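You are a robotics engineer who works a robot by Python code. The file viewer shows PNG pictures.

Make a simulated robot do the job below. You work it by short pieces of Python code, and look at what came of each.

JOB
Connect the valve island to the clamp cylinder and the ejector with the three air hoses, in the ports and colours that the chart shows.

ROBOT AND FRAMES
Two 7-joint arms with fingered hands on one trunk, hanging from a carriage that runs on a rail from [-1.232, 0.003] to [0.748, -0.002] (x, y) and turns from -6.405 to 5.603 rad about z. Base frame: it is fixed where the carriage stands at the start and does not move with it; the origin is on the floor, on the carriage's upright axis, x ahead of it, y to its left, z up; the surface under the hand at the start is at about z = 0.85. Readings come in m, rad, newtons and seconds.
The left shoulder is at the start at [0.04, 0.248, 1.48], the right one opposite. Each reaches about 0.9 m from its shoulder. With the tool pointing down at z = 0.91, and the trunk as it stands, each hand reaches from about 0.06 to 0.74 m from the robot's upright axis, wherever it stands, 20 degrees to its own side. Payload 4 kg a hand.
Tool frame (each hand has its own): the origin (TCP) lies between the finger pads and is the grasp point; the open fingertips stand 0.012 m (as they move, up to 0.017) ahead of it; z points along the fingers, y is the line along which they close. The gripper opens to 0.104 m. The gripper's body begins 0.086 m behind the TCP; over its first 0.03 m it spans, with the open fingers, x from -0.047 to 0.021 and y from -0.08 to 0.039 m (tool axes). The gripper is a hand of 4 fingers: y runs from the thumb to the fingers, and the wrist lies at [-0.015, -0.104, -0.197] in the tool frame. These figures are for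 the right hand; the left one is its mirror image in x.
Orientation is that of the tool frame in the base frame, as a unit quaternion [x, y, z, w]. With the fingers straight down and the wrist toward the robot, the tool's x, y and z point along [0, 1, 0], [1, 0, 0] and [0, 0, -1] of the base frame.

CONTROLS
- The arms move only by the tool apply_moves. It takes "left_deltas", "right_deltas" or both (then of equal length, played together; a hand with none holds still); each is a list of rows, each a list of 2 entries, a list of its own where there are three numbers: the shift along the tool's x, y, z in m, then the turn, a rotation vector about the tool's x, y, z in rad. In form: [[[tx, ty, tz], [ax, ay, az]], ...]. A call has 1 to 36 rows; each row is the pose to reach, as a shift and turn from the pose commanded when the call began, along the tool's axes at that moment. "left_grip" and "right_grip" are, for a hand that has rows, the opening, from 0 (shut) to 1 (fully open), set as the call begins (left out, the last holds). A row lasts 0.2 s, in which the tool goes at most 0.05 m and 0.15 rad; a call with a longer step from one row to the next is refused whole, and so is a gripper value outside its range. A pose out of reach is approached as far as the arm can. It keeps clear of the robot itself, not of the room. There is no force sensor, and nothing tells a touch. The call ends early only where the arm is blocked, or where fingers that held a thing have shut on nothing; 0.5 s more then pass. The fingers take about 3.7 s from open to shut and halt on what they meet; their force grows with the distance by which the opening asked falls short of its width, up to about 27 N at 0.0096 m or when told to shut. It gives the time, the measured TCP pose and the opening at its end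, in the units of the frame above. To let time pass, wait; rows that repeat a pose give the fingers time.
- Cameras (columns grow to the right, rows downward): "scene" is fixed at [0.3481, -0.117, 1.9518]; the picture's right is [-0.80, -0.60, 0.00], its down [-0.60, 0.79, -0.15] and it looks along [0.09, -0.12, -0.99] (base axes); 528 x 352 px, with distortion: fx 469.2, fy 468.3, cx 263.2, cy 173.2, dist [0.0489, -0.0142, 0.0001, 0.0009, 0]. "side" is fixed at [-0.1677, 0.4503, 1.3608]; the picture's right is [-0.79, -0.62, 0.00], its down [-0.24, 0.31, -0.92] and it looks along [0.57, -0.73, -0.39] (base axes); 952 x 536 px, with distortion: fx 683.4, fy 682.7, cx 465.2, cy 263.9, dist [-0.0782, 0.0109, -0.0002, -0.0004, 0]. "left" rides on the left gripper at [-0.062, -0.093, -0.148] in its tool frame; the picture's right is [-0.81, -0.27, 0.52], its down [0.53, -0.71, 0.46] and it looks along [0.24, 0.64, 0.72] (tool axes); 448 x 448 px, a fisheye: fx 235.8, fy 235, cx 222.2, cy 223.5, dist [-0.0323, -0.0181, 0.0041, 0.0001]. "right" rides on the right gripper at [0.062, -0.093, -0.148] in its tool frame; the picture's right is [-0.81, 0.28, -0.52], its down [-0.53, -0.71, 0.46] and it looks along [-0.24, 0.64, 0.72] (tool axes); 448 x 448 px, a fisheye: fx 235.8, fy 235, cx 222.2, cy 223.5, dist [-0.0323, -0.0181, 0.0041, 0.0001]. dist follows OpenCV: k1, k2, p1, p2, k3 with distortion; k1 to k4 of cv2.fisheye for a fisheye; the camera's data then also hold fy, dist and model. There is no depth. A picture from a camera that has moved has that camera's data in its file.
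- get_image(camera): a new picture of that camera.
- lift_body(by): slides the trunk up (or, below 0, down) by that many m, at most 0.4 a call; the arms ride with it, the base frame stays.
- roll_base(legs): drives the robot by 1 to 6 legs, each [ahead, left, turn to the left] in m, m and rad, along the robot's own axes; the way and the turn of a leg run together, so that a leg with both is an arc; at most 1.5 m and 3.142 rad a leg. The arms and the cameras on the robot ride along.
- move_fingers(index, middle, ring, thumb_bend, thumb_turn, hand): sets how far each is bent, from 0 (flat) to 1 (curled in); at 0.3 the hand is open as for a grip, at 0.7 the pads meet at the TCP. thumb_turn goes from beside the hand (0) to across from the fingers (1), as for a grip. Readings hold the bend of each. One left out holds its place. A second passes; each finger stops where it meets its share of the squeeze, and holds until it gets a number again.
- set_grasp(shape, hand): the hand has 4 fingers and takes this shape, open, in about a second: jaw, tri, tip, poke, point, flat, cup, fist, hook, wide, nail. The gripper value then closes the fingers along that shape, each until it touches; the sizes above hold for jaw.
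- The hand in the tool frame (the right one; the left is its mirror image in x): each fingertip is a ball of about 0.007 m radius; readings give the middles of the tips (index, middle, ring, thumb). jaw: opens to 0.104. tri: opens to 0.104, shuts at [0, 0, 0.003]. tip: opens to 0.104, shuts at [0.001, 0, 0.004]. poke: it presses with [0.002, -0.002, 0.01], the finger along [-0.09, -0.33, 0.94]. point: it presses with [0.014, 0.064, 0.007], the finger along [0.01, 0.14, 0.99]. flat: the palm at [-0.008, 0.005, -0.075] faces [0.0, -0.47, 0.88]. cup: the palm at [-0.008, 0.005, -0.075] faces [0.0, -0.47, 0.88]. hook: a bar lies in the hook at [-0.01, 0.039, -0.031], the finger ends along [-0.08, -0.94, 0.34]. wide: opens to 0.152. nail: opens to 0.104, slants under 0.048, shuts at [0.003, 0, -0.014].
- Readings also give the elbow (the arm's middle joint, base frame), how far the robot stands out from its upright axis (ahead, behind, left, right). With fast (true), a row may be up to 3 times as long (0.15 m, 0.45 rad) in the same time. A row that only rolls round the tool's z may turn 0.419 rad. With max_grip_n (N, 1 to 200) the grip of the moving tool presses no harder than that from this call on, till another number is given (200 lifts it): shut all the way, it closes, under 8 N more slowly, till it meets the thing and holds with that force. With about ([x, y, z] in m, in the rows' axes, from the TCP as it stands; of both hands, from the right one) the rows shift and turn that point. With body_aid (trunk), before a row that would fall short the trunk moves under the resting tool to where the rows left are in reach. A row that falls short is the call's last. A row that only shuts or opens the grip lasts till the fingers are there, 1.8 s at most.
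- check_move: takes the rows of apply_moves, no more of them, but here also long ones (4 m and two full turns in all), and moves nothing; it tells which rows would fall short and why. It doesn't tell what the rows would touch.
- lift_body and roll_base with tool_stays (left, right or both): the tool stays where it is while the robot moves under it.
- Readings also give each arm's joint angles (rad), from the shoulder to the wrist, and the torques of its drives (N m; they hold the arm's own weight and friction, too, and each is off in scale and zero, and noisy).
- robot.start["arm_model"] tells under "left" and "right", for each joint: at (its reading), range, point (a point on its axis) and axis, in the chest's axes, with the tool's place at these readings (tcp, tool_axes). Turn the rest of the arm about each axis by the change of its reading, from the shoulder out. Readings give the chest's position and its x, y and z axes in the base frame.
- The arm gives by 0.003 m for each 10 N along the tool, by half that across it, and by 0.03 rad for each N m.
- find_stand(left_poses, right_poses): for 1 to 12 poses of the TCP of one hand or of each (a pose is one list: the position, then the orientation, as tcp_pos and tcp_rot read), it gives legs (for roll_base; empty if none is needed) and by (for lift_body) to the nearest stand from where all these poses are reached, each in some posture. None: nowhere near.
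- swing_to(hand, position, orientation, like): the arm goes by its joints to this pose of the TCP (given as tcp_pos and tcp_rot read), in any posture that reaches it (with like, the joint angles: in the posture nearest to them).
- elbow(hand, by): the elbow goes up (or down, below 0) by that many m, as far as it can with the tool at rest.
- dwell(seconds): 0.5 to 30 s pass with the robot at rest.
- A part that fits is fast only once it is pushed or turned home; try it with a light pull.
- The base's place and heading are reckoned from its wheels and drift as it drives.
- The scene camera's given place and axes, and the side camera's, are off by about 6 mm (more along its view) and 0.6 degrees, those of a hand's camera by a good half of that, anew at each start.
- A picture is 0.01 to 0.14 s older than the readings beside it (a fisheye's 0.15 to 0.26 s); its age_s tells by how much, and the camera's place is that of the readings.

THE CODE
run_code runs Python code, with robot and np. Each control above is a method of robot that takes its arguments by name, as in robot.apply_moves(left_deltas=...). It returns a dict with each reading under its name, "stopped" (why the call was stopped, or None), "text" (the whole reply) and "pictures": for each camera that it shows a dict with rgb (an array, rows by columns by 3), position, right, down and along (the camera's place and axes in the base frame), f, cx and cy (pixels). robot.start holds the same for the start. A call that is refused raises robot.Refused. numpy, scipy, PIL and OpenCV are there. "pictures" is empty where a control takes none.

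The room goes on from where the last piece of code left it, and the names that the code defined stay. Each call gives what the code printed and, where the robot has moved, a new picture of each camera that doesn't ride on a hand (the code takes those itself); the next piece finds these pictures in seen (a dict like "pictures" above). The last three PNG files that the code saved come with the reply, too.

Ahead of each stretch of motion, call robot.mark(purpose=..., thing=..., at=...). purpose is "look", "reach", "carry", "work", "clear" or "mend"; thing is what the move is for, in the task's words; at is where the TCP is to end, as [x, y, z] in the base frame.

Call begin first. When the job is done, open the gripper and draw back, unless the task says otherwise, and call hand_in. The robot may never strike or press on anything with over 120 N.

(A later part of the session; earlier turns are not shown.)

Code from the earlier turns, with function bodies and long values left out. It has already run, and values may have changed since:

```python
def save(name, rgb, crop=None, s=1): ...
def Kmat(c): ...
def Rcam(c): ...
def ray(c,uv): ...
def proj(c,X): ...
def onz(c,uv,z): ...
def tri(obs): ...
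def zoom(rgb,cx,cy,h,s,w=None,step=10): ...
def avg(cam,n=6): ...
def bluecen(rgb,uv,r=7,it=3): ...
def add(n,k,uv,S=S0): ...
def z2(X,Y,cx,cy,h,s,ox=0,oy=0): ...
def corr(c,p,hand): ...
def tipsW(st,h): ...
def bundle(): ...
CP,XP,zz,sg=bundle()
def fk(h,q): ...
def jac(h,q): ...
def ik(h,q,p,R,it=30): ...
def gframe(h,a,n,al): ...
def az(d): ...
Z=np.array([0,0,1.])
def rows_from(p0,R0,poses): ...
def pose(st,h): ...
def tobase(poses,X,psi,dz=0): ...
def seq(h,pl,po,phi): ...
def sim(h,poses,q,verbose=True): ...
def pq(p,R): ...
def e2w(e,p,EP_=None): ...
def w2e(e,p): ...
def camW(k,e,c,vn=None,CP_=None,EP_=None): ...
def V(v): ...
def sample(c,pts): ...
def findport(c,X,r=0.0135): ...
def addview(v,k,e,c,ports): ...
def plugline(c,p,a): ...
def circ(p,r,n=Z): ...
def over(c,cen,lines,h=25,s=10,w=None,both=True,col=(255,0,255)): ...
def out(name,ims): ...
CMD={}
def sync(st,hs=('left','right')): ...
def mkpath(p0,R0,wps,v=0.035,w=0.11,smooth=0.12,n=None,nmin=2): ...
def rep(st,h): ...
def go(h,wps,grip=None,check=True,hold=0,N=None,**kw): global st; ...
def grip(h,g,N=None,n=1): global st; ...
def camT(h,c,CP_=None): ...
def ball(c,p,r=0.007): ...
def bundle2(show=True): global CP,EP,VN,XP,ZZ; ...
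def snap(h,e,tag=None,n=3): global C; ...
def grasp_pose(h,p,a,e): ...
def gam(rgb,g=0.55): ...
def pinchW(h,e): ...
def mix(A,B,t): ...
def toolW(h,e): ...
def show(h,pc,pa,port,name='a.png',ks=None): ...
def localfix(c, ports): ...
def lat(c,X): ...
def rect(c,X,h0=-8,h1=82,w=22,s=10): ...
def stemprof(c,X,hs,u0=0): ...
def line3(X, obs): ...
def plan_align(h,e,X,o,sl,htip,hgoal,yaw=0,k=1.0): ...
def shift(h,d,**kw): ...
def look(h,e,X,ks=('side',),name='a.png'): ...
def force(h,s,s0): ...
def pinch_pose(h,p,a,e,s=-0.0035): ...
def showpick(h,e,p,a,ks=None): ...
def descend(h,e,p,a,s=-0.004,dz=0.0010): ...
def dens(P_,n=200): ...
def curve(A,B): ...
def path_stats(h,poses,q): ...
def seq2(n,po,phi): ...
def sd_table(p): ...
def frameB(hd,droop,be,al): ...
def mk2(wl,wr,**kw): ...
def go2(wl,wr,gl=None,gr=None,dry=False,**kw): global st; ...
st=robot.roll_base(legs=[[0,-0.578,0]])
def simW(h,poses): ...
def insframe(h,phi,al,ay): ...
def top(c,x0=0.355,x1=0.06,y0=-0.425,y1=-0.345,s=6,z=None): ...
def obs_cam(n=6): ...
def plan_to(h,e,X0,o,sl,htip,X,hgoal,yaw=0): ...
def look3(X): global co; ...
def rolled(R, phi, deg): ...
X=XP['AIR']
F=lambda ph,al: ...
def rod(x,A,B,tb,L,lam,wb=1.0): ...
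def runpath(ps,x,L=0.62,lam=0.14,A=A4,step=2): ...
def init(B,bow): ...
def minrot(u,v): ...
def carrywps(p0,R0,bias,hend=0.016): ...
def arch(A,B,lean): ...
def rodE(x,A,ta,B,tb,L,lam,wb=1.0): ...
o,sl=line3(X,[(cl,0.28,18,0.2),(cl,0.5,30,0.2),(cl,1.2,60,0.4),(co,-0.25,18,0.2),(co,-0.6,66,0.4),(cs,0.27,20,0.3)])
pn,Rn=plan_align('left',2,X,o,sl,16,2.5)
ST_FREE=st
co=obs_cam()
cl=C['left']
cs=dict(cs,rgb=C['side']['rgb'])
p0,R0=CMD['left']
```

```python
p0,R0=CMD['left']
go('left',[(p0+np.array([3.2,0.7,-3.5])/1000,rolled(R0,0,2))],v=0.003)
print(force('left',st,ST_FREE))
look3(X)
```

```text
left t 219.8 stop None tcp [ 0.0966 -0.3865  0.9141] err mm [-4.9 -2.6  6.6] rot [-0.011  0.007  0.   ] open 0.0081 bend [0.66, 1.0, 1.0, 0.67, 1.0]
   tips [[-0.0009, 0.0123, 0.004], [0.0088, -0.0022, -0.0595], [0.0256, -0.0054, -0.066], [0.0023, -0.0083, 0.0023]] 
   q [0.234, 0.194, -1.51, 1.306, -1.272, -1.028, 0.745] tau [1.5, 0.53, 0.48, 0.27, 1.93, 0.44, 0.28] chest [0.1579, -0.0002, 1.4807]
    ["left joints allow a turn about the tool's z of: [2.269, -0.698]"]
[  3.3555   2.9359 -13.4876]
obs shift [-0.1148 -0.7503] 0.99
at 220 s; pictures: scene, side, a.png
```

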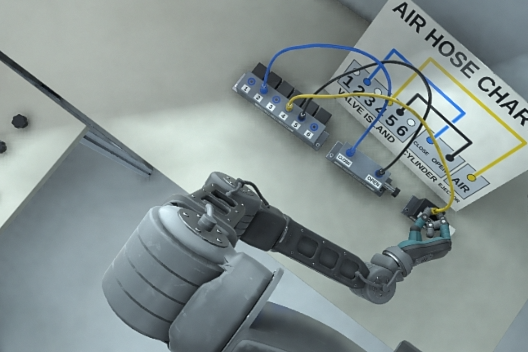

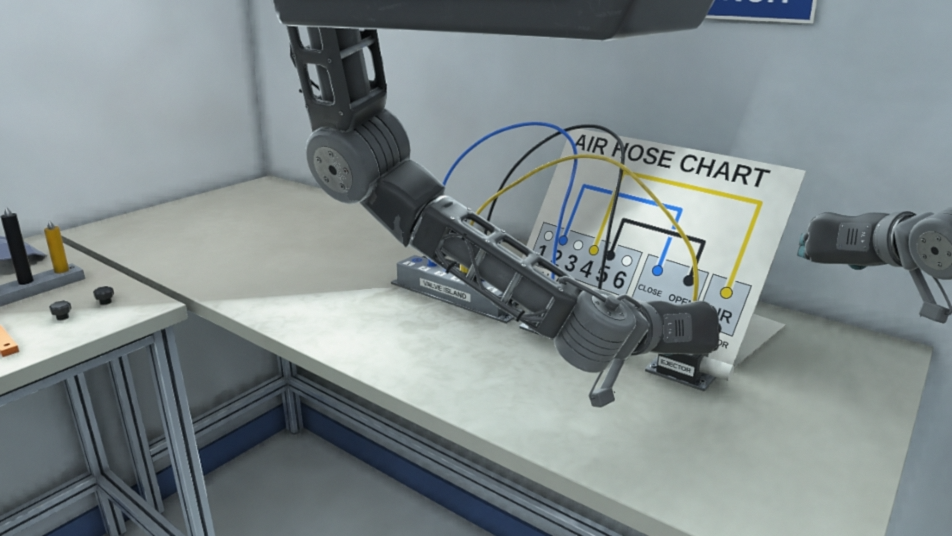

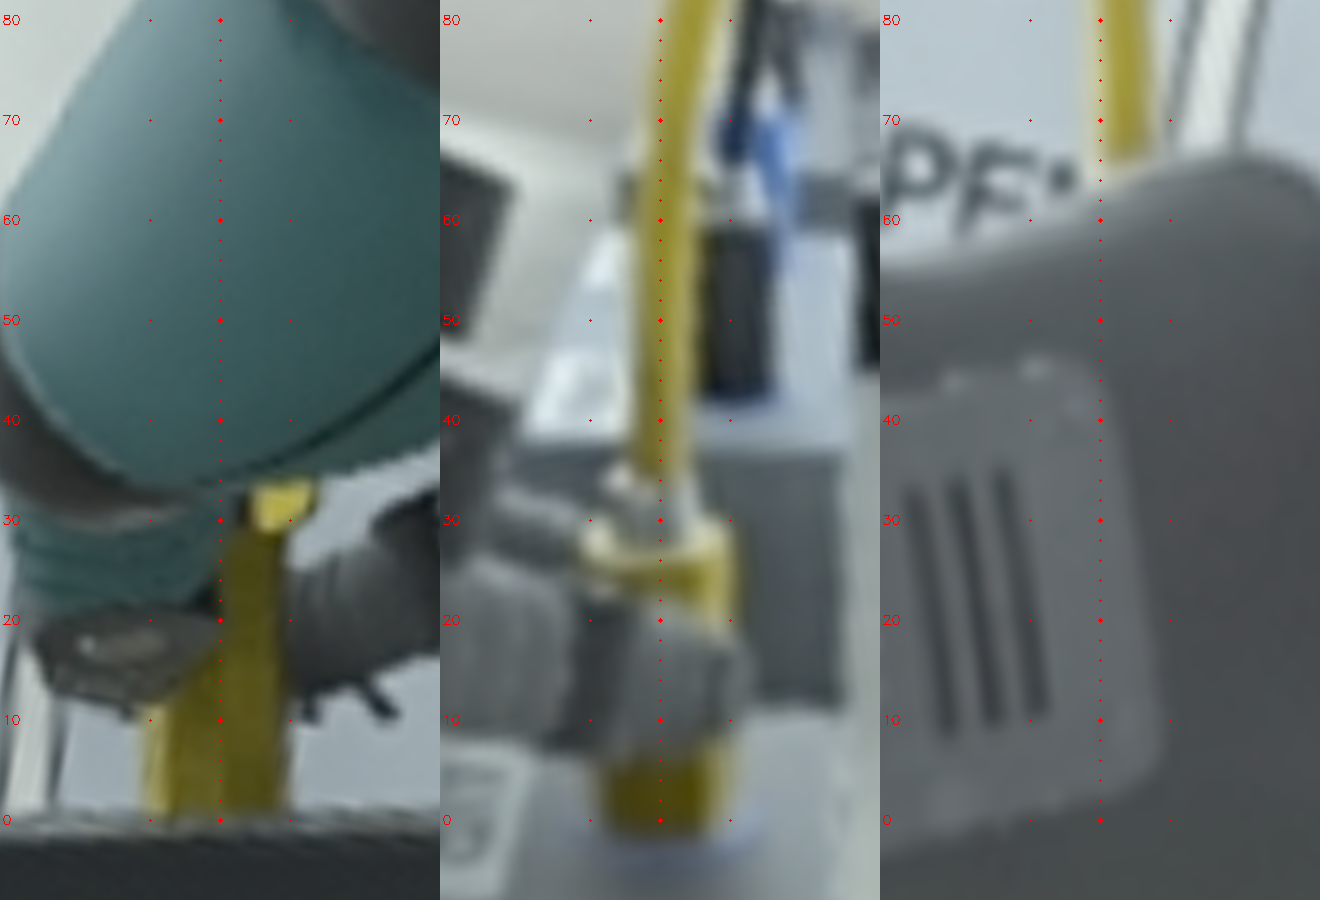

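```python
A1=[rect(C['left'],X,h1=50),rect(co,X,h1=50)]
robot.mark(purpose="work",thing="light pull on the yellow hose plug in AIR",at=(CMD['left'][0]+np.array([-4.5,-2.7,11.3])/1000).tolist())
shift('left',[-4.5,-2.7,11.3],v=0.005); print(force('left',st,ST_FREE))
snap('left',2); co=obs_cam(); out('a.png',A1+[rect(C['left'],X,h1=50),rect(co,X,h1=50)])
```

```text
left t 221.0 stop None tcp [ 0.0987 -0.3863  0.918 ] err mm [ 1.7  0.3 -0.8] rot [-0.    -0.002  0.005] open 0.0083 bend [0.66, 1.0, 1.0, 0.67, 1.0]
   tips [[-0.0016, 0.0126, 0.0033], [0.0088, -0.0022, -0.0595], [0.0256, -0.0054, -0.066], [-0.0013, -0.0097, 0.0024]] 
   q [0.251, 0.199, -1.524, 1.326, -1.232, -1.038, 0.719] tau [7.6, -5.13, 2.92, 6.86, -1.09, -0.58, -0.07] chest [0.1582, 0.0003, 1.4809]
    ["left joints allow a turn about the tool's z of: [2.269, -0.873]"]
[1.5079 2.0508 2.8627]
obs shift [-0.4172 -0.4947] 0.99
at 221 s; pictures: scene, side, a.png
```

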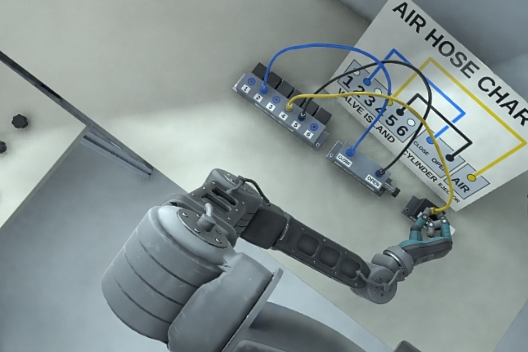

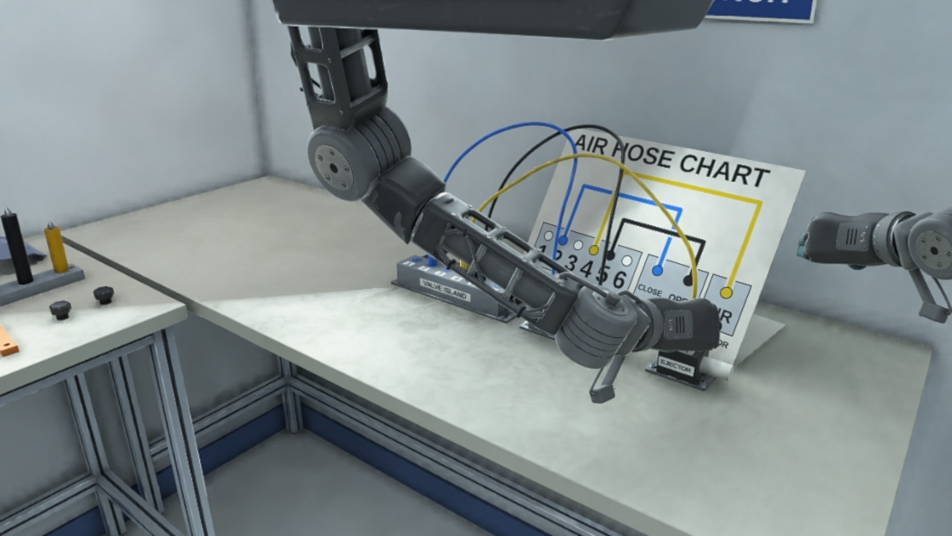

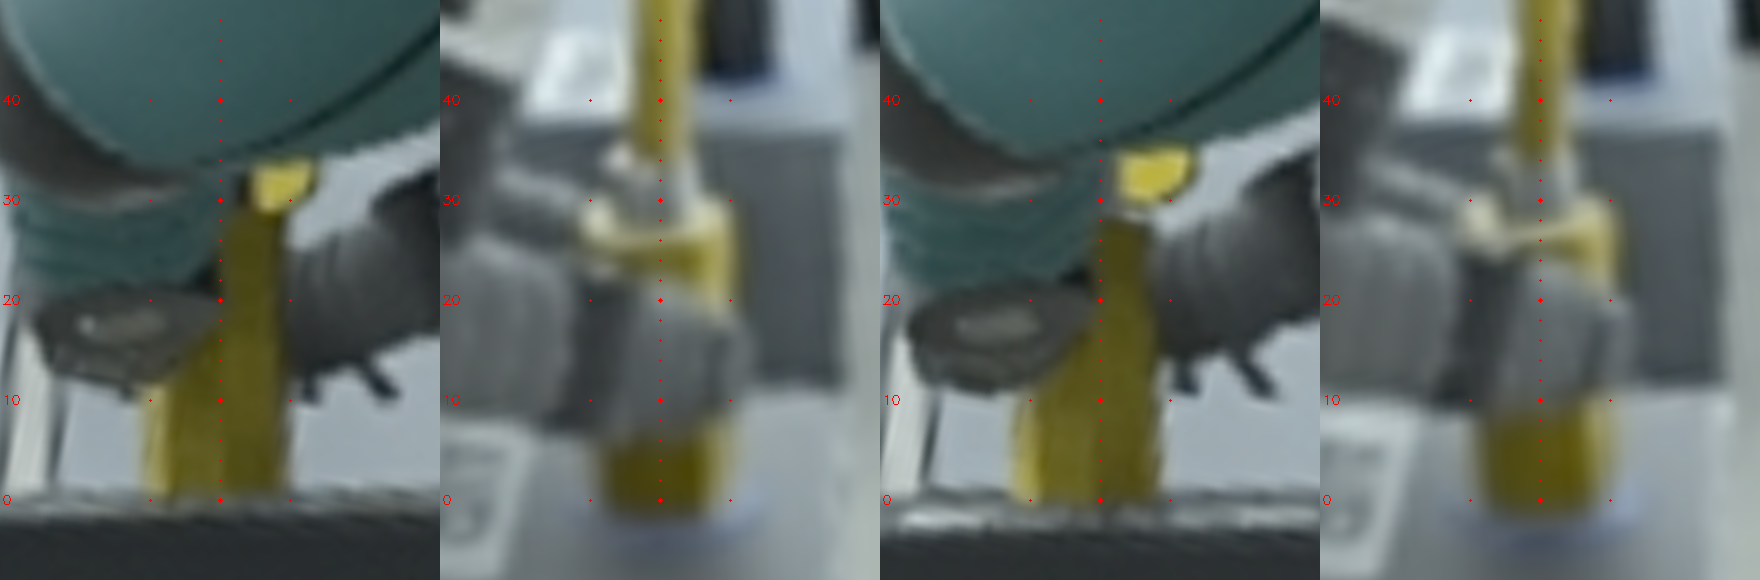

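```python
shift('left',[-0.7,-0.6,2.2],v=0.005); print(force('left',st,ST_FREE))
snap('left',2); co=obs_cam(); out('a.png',A1+[rect(C['left'],X,h1=50),rect(co,X,h1=50)])
```

```text
left t 221.5 stop None tcp [ 0.0966 -0.3867  0.9196] err mm [ 0.3  0.5 -1.4] rot [ 0.002 -0.004  0.005] open 0.0079 bend [0.66, 1.0, 1.0, 0.67, 1.0]
   tips [[-0.0016, 0.0126, 0.0033], [0.0088, -0.0022, -0.0595], [0.0256, -0.0054, -0.066], [-0.0026, -0.0098, 0.0033]] 
   q [0.251, 0.201, -1.522, 1.333, -1.227, -1.035, 0.71] tau [10.3, -7.43, 4.02, 8.66, -2.14, -0.84, -0.17] chest [0.1584, 0.0005, 1.4808]
    ["left joints allow a turn about the tool's z of: [2.269, -0.873]"]
[0.2606 0.3107 7.616 ]
obs shift [-0.3262  0.1569] 0.992
at 222 s; pictures: scene, side, a.png
```

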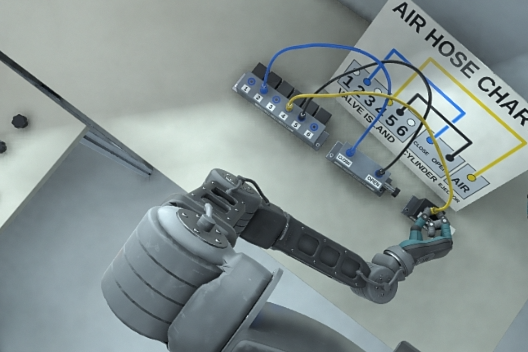

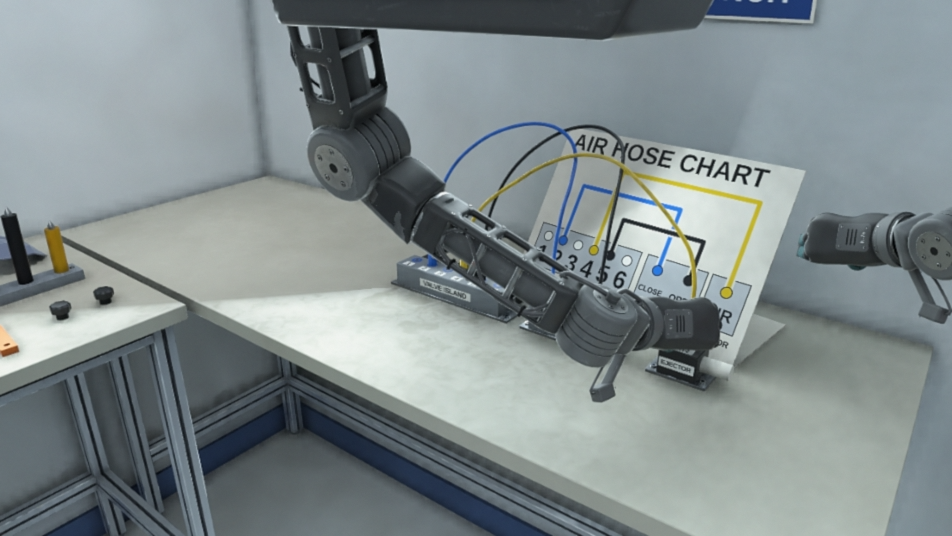

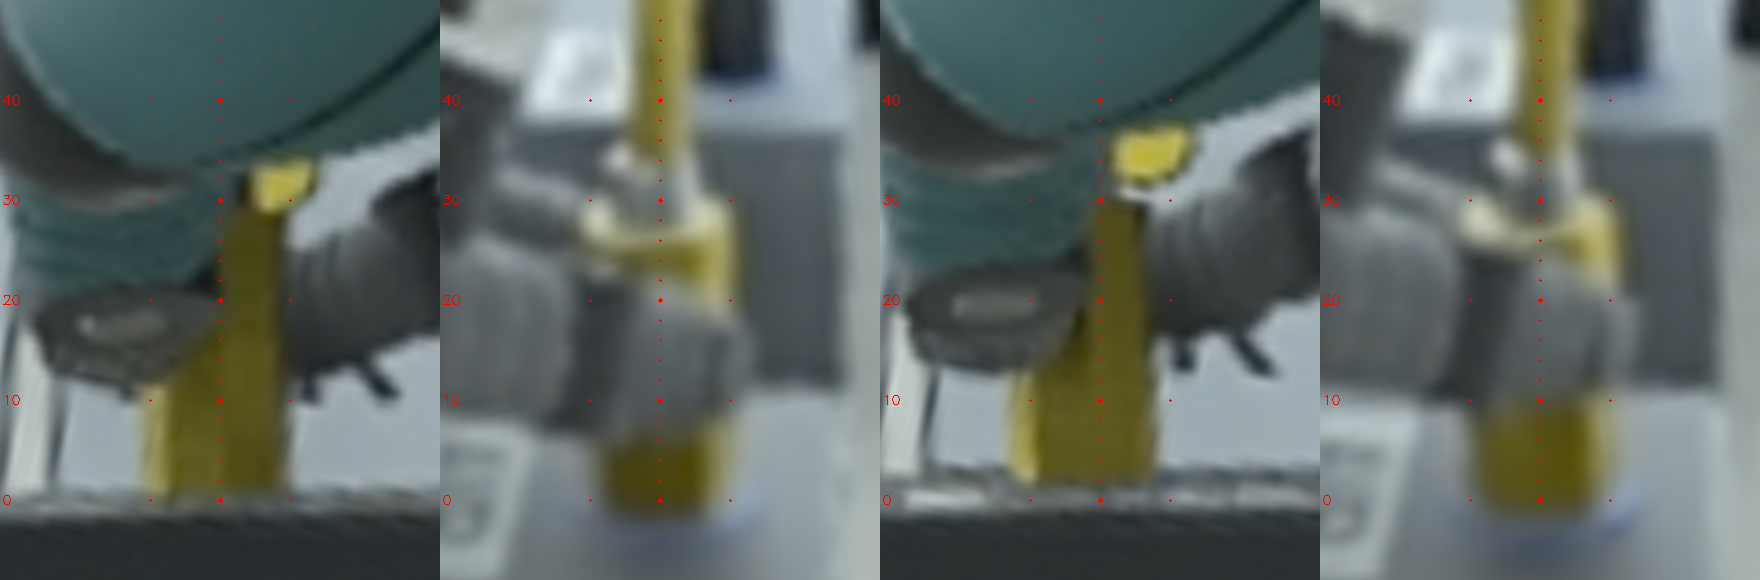

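```python
p0,R0=CMD['left']; pe=np.array([0.05,-0.23,1.12])
wps=[(p0+0.045*az(113)+0.02*Z,R0),(pe,F(113,45))]
t=robot.check_move(left_deltas=rows_from(p0,R0,mkpath(p0,R0,wps)))['text']; print(t); assert 'every row is in reach' in t
robot.mark(purpose="clear",thing="yellow hose plug in AIR",at=pe.tolist())
grip('left',0.21)
go('left',wps,grip=0.7)
snap('left',2); co=obs_cam()
out('a.png',[rect(C['side'],XP[n],h1=50,w=15) for n in ['2','4','5','CLOSE','OPEN','AIR']])
out('b.png',[zoom(C['side']['rgb'],600,255,145,3,220,step=1000)])
out('c.png',[C['left']['rgb'],C['right']['rgb']])
```

```text
every row is in reach
left fingertips at the last pose, as now bent (base frame): [[0.038, -0.236, 1.116], [0.037, -0.196, 1.168], [0.042, -0.201, 1.184], [0.058, -0.226, 1.116]]
left t 222.8 stop None tcp [ 0.0968 -0.3874  0.9213] err mm [ 0.5 -0.2  0.3] rot [-0.003  0.003  0.007] open 0.0223 bend [0.6, 0.95, 0.96, 0.61, 1.0]
   tips [[0.0004, 0.0182, 0.0039], [0.0089, -0.0024, -0.0497], [0.0247, -0.0063, -0.0563], [0.0, -0.0189, 0.003]] 
   q [0.251, 0.201, -1.522, 1.337, -1.23, -1.038, 0.712] tau [7.07, -4.33, 2.62, 6.15, -0.81, -0.42, -0.05] chest [0.1583, 0.0003, 1.481]
    ["left joints allow a turn about the tool's z of: [2.269, -0.873]"]
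left t 225.5 stop None tcp [ 0.0497 -0.2301  1.1197] err mm [-0.3 -0.1 -0.3] rot [-0.003  0.001  0.003] open 0.0738 bend [0.41, 0.93, 0.95, 0.42, 1.0]
   tips [[-0.0002, 0.0425, 0.0046], [0.0092, -0.0047, -0.0471], [0.025, -0.0075, -0.0551], [0.0003, -0.0446, 0.0031]] 
   q [0.035, 0.166, -1.506, 2.147, -0.796, -1.464, -0.054] tau [2.37, -6.72, 0.17, 6.83, -0.79, 0.36, -0.04] chest [0.1583, 0.0003, 1.4809]
    ["left joints allow a turn about the tool's z of: [0.175, -1.396]"]
obs shift [-0.0985 -0.0812] 0.998
at 225 s; pictures: scene, side, a.png, b.png, c.png
```

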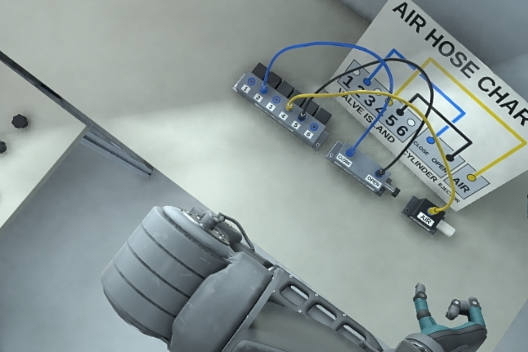

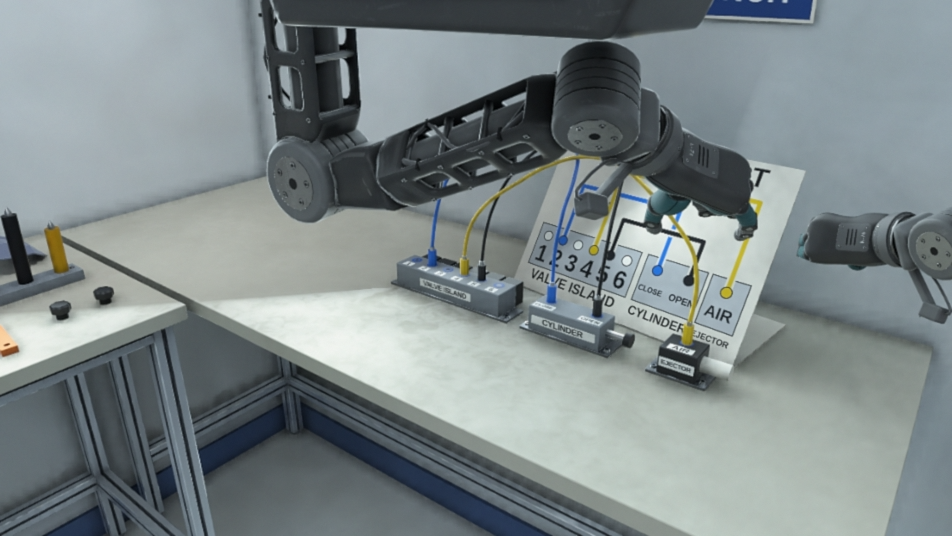

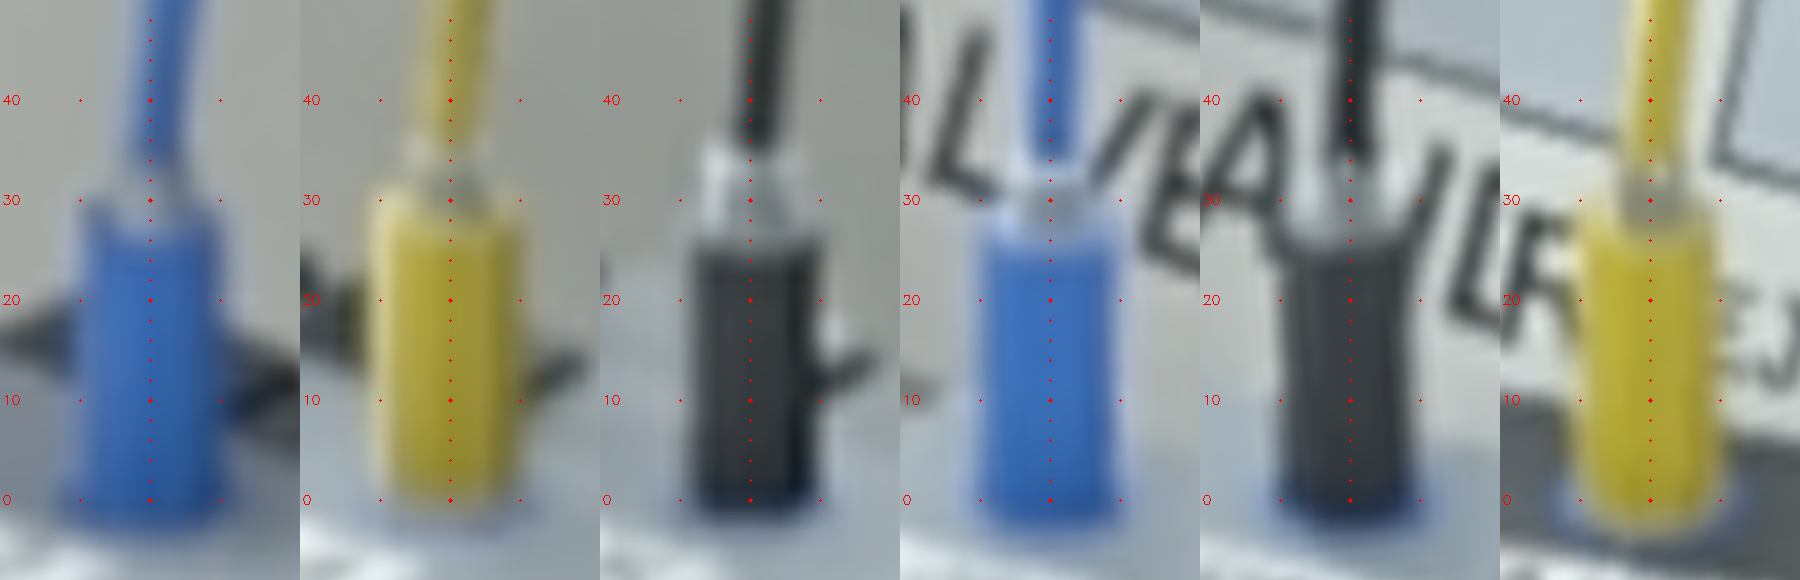

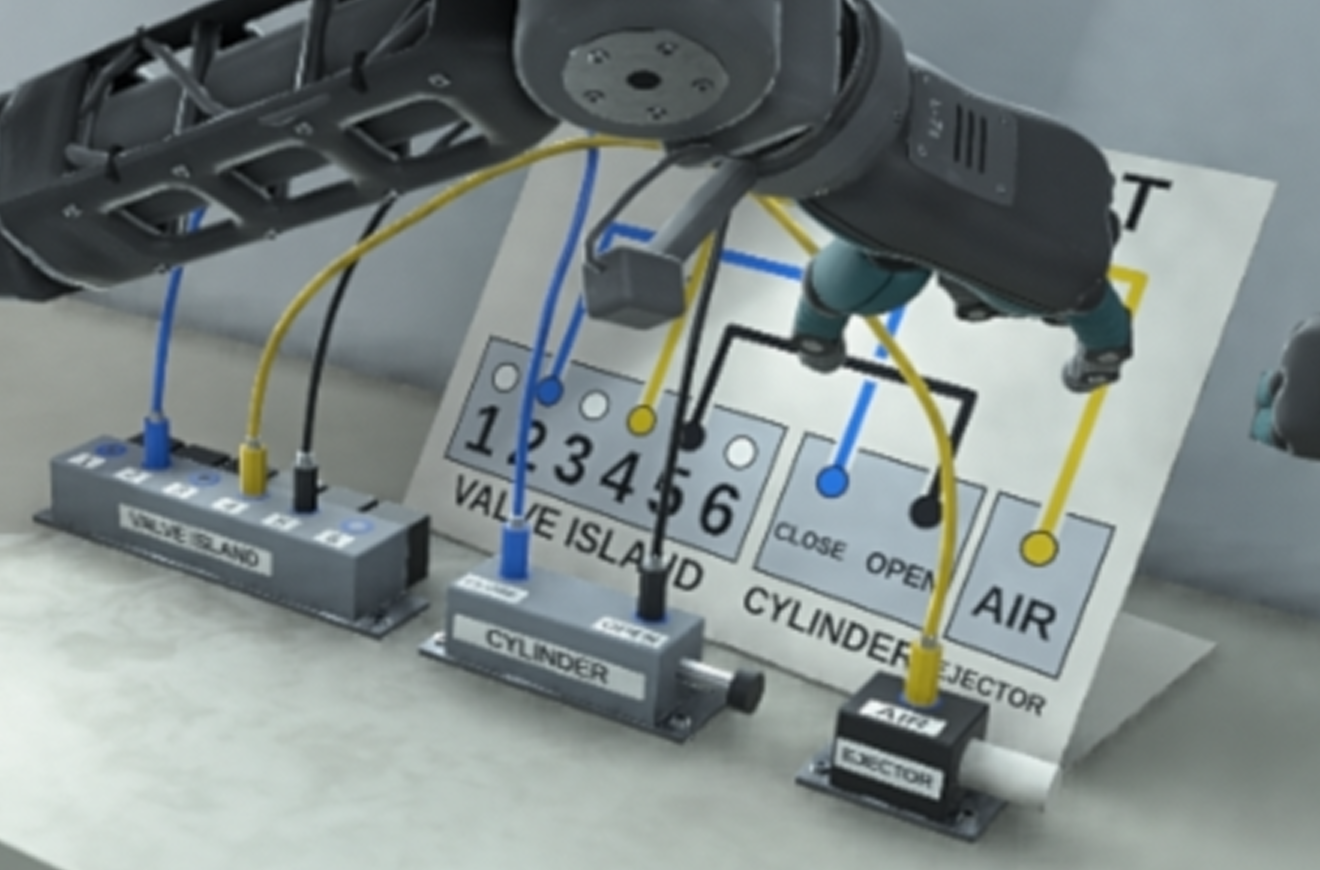

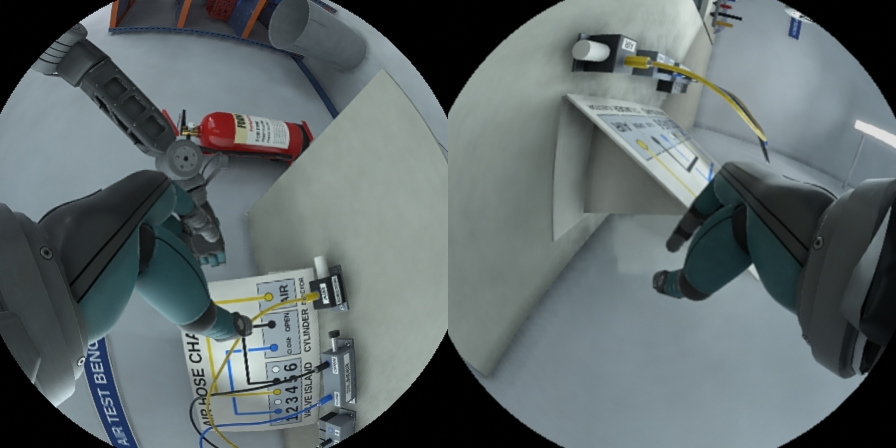

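```python
s0=robot.start['pictures']
out('a.png',[s0['scene']['rgb'],C['scene']['rgb']]); out('b.png',[s0['side']['rgb'],C['side']['rgb']])
print({k:v for k,v in st.items() if 'open' in k or 'tcp_pos' in k})
```

```text
{'left_tcp_pos': [0.0497, -0.2301, 1.1197], 'left_opening': 0.0738, 'right_tcp_pos': [-0.033, -0.5409, 1.0134], 'right_opening': 0.0219}
at 225 s; pictures: a.png, b.png
```

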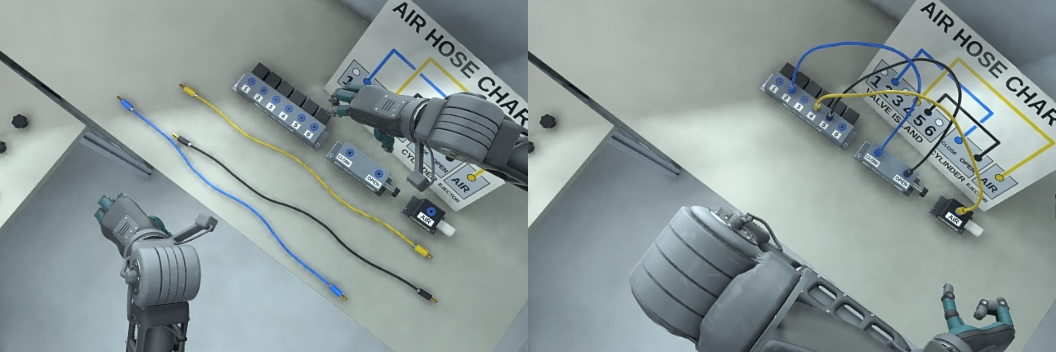

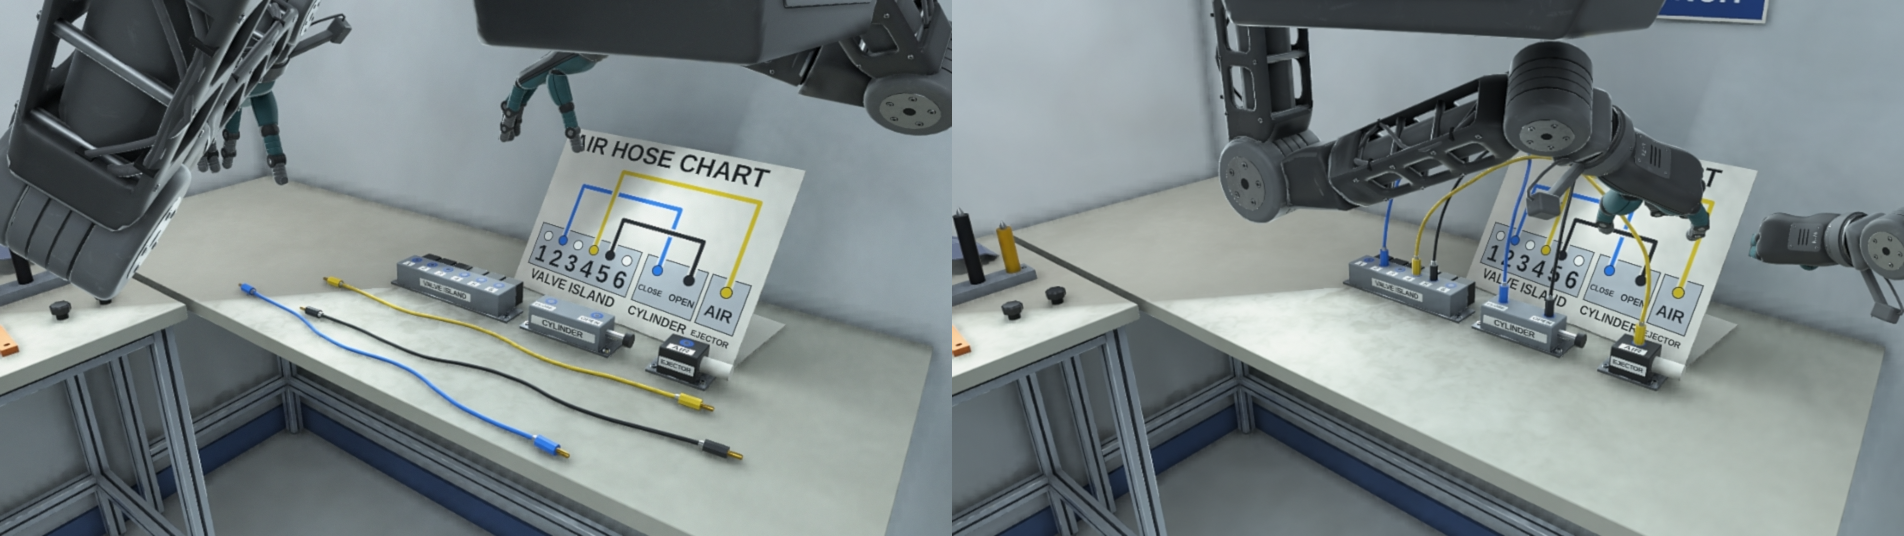

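Request:
hand_in()

```text
Handed in.
```

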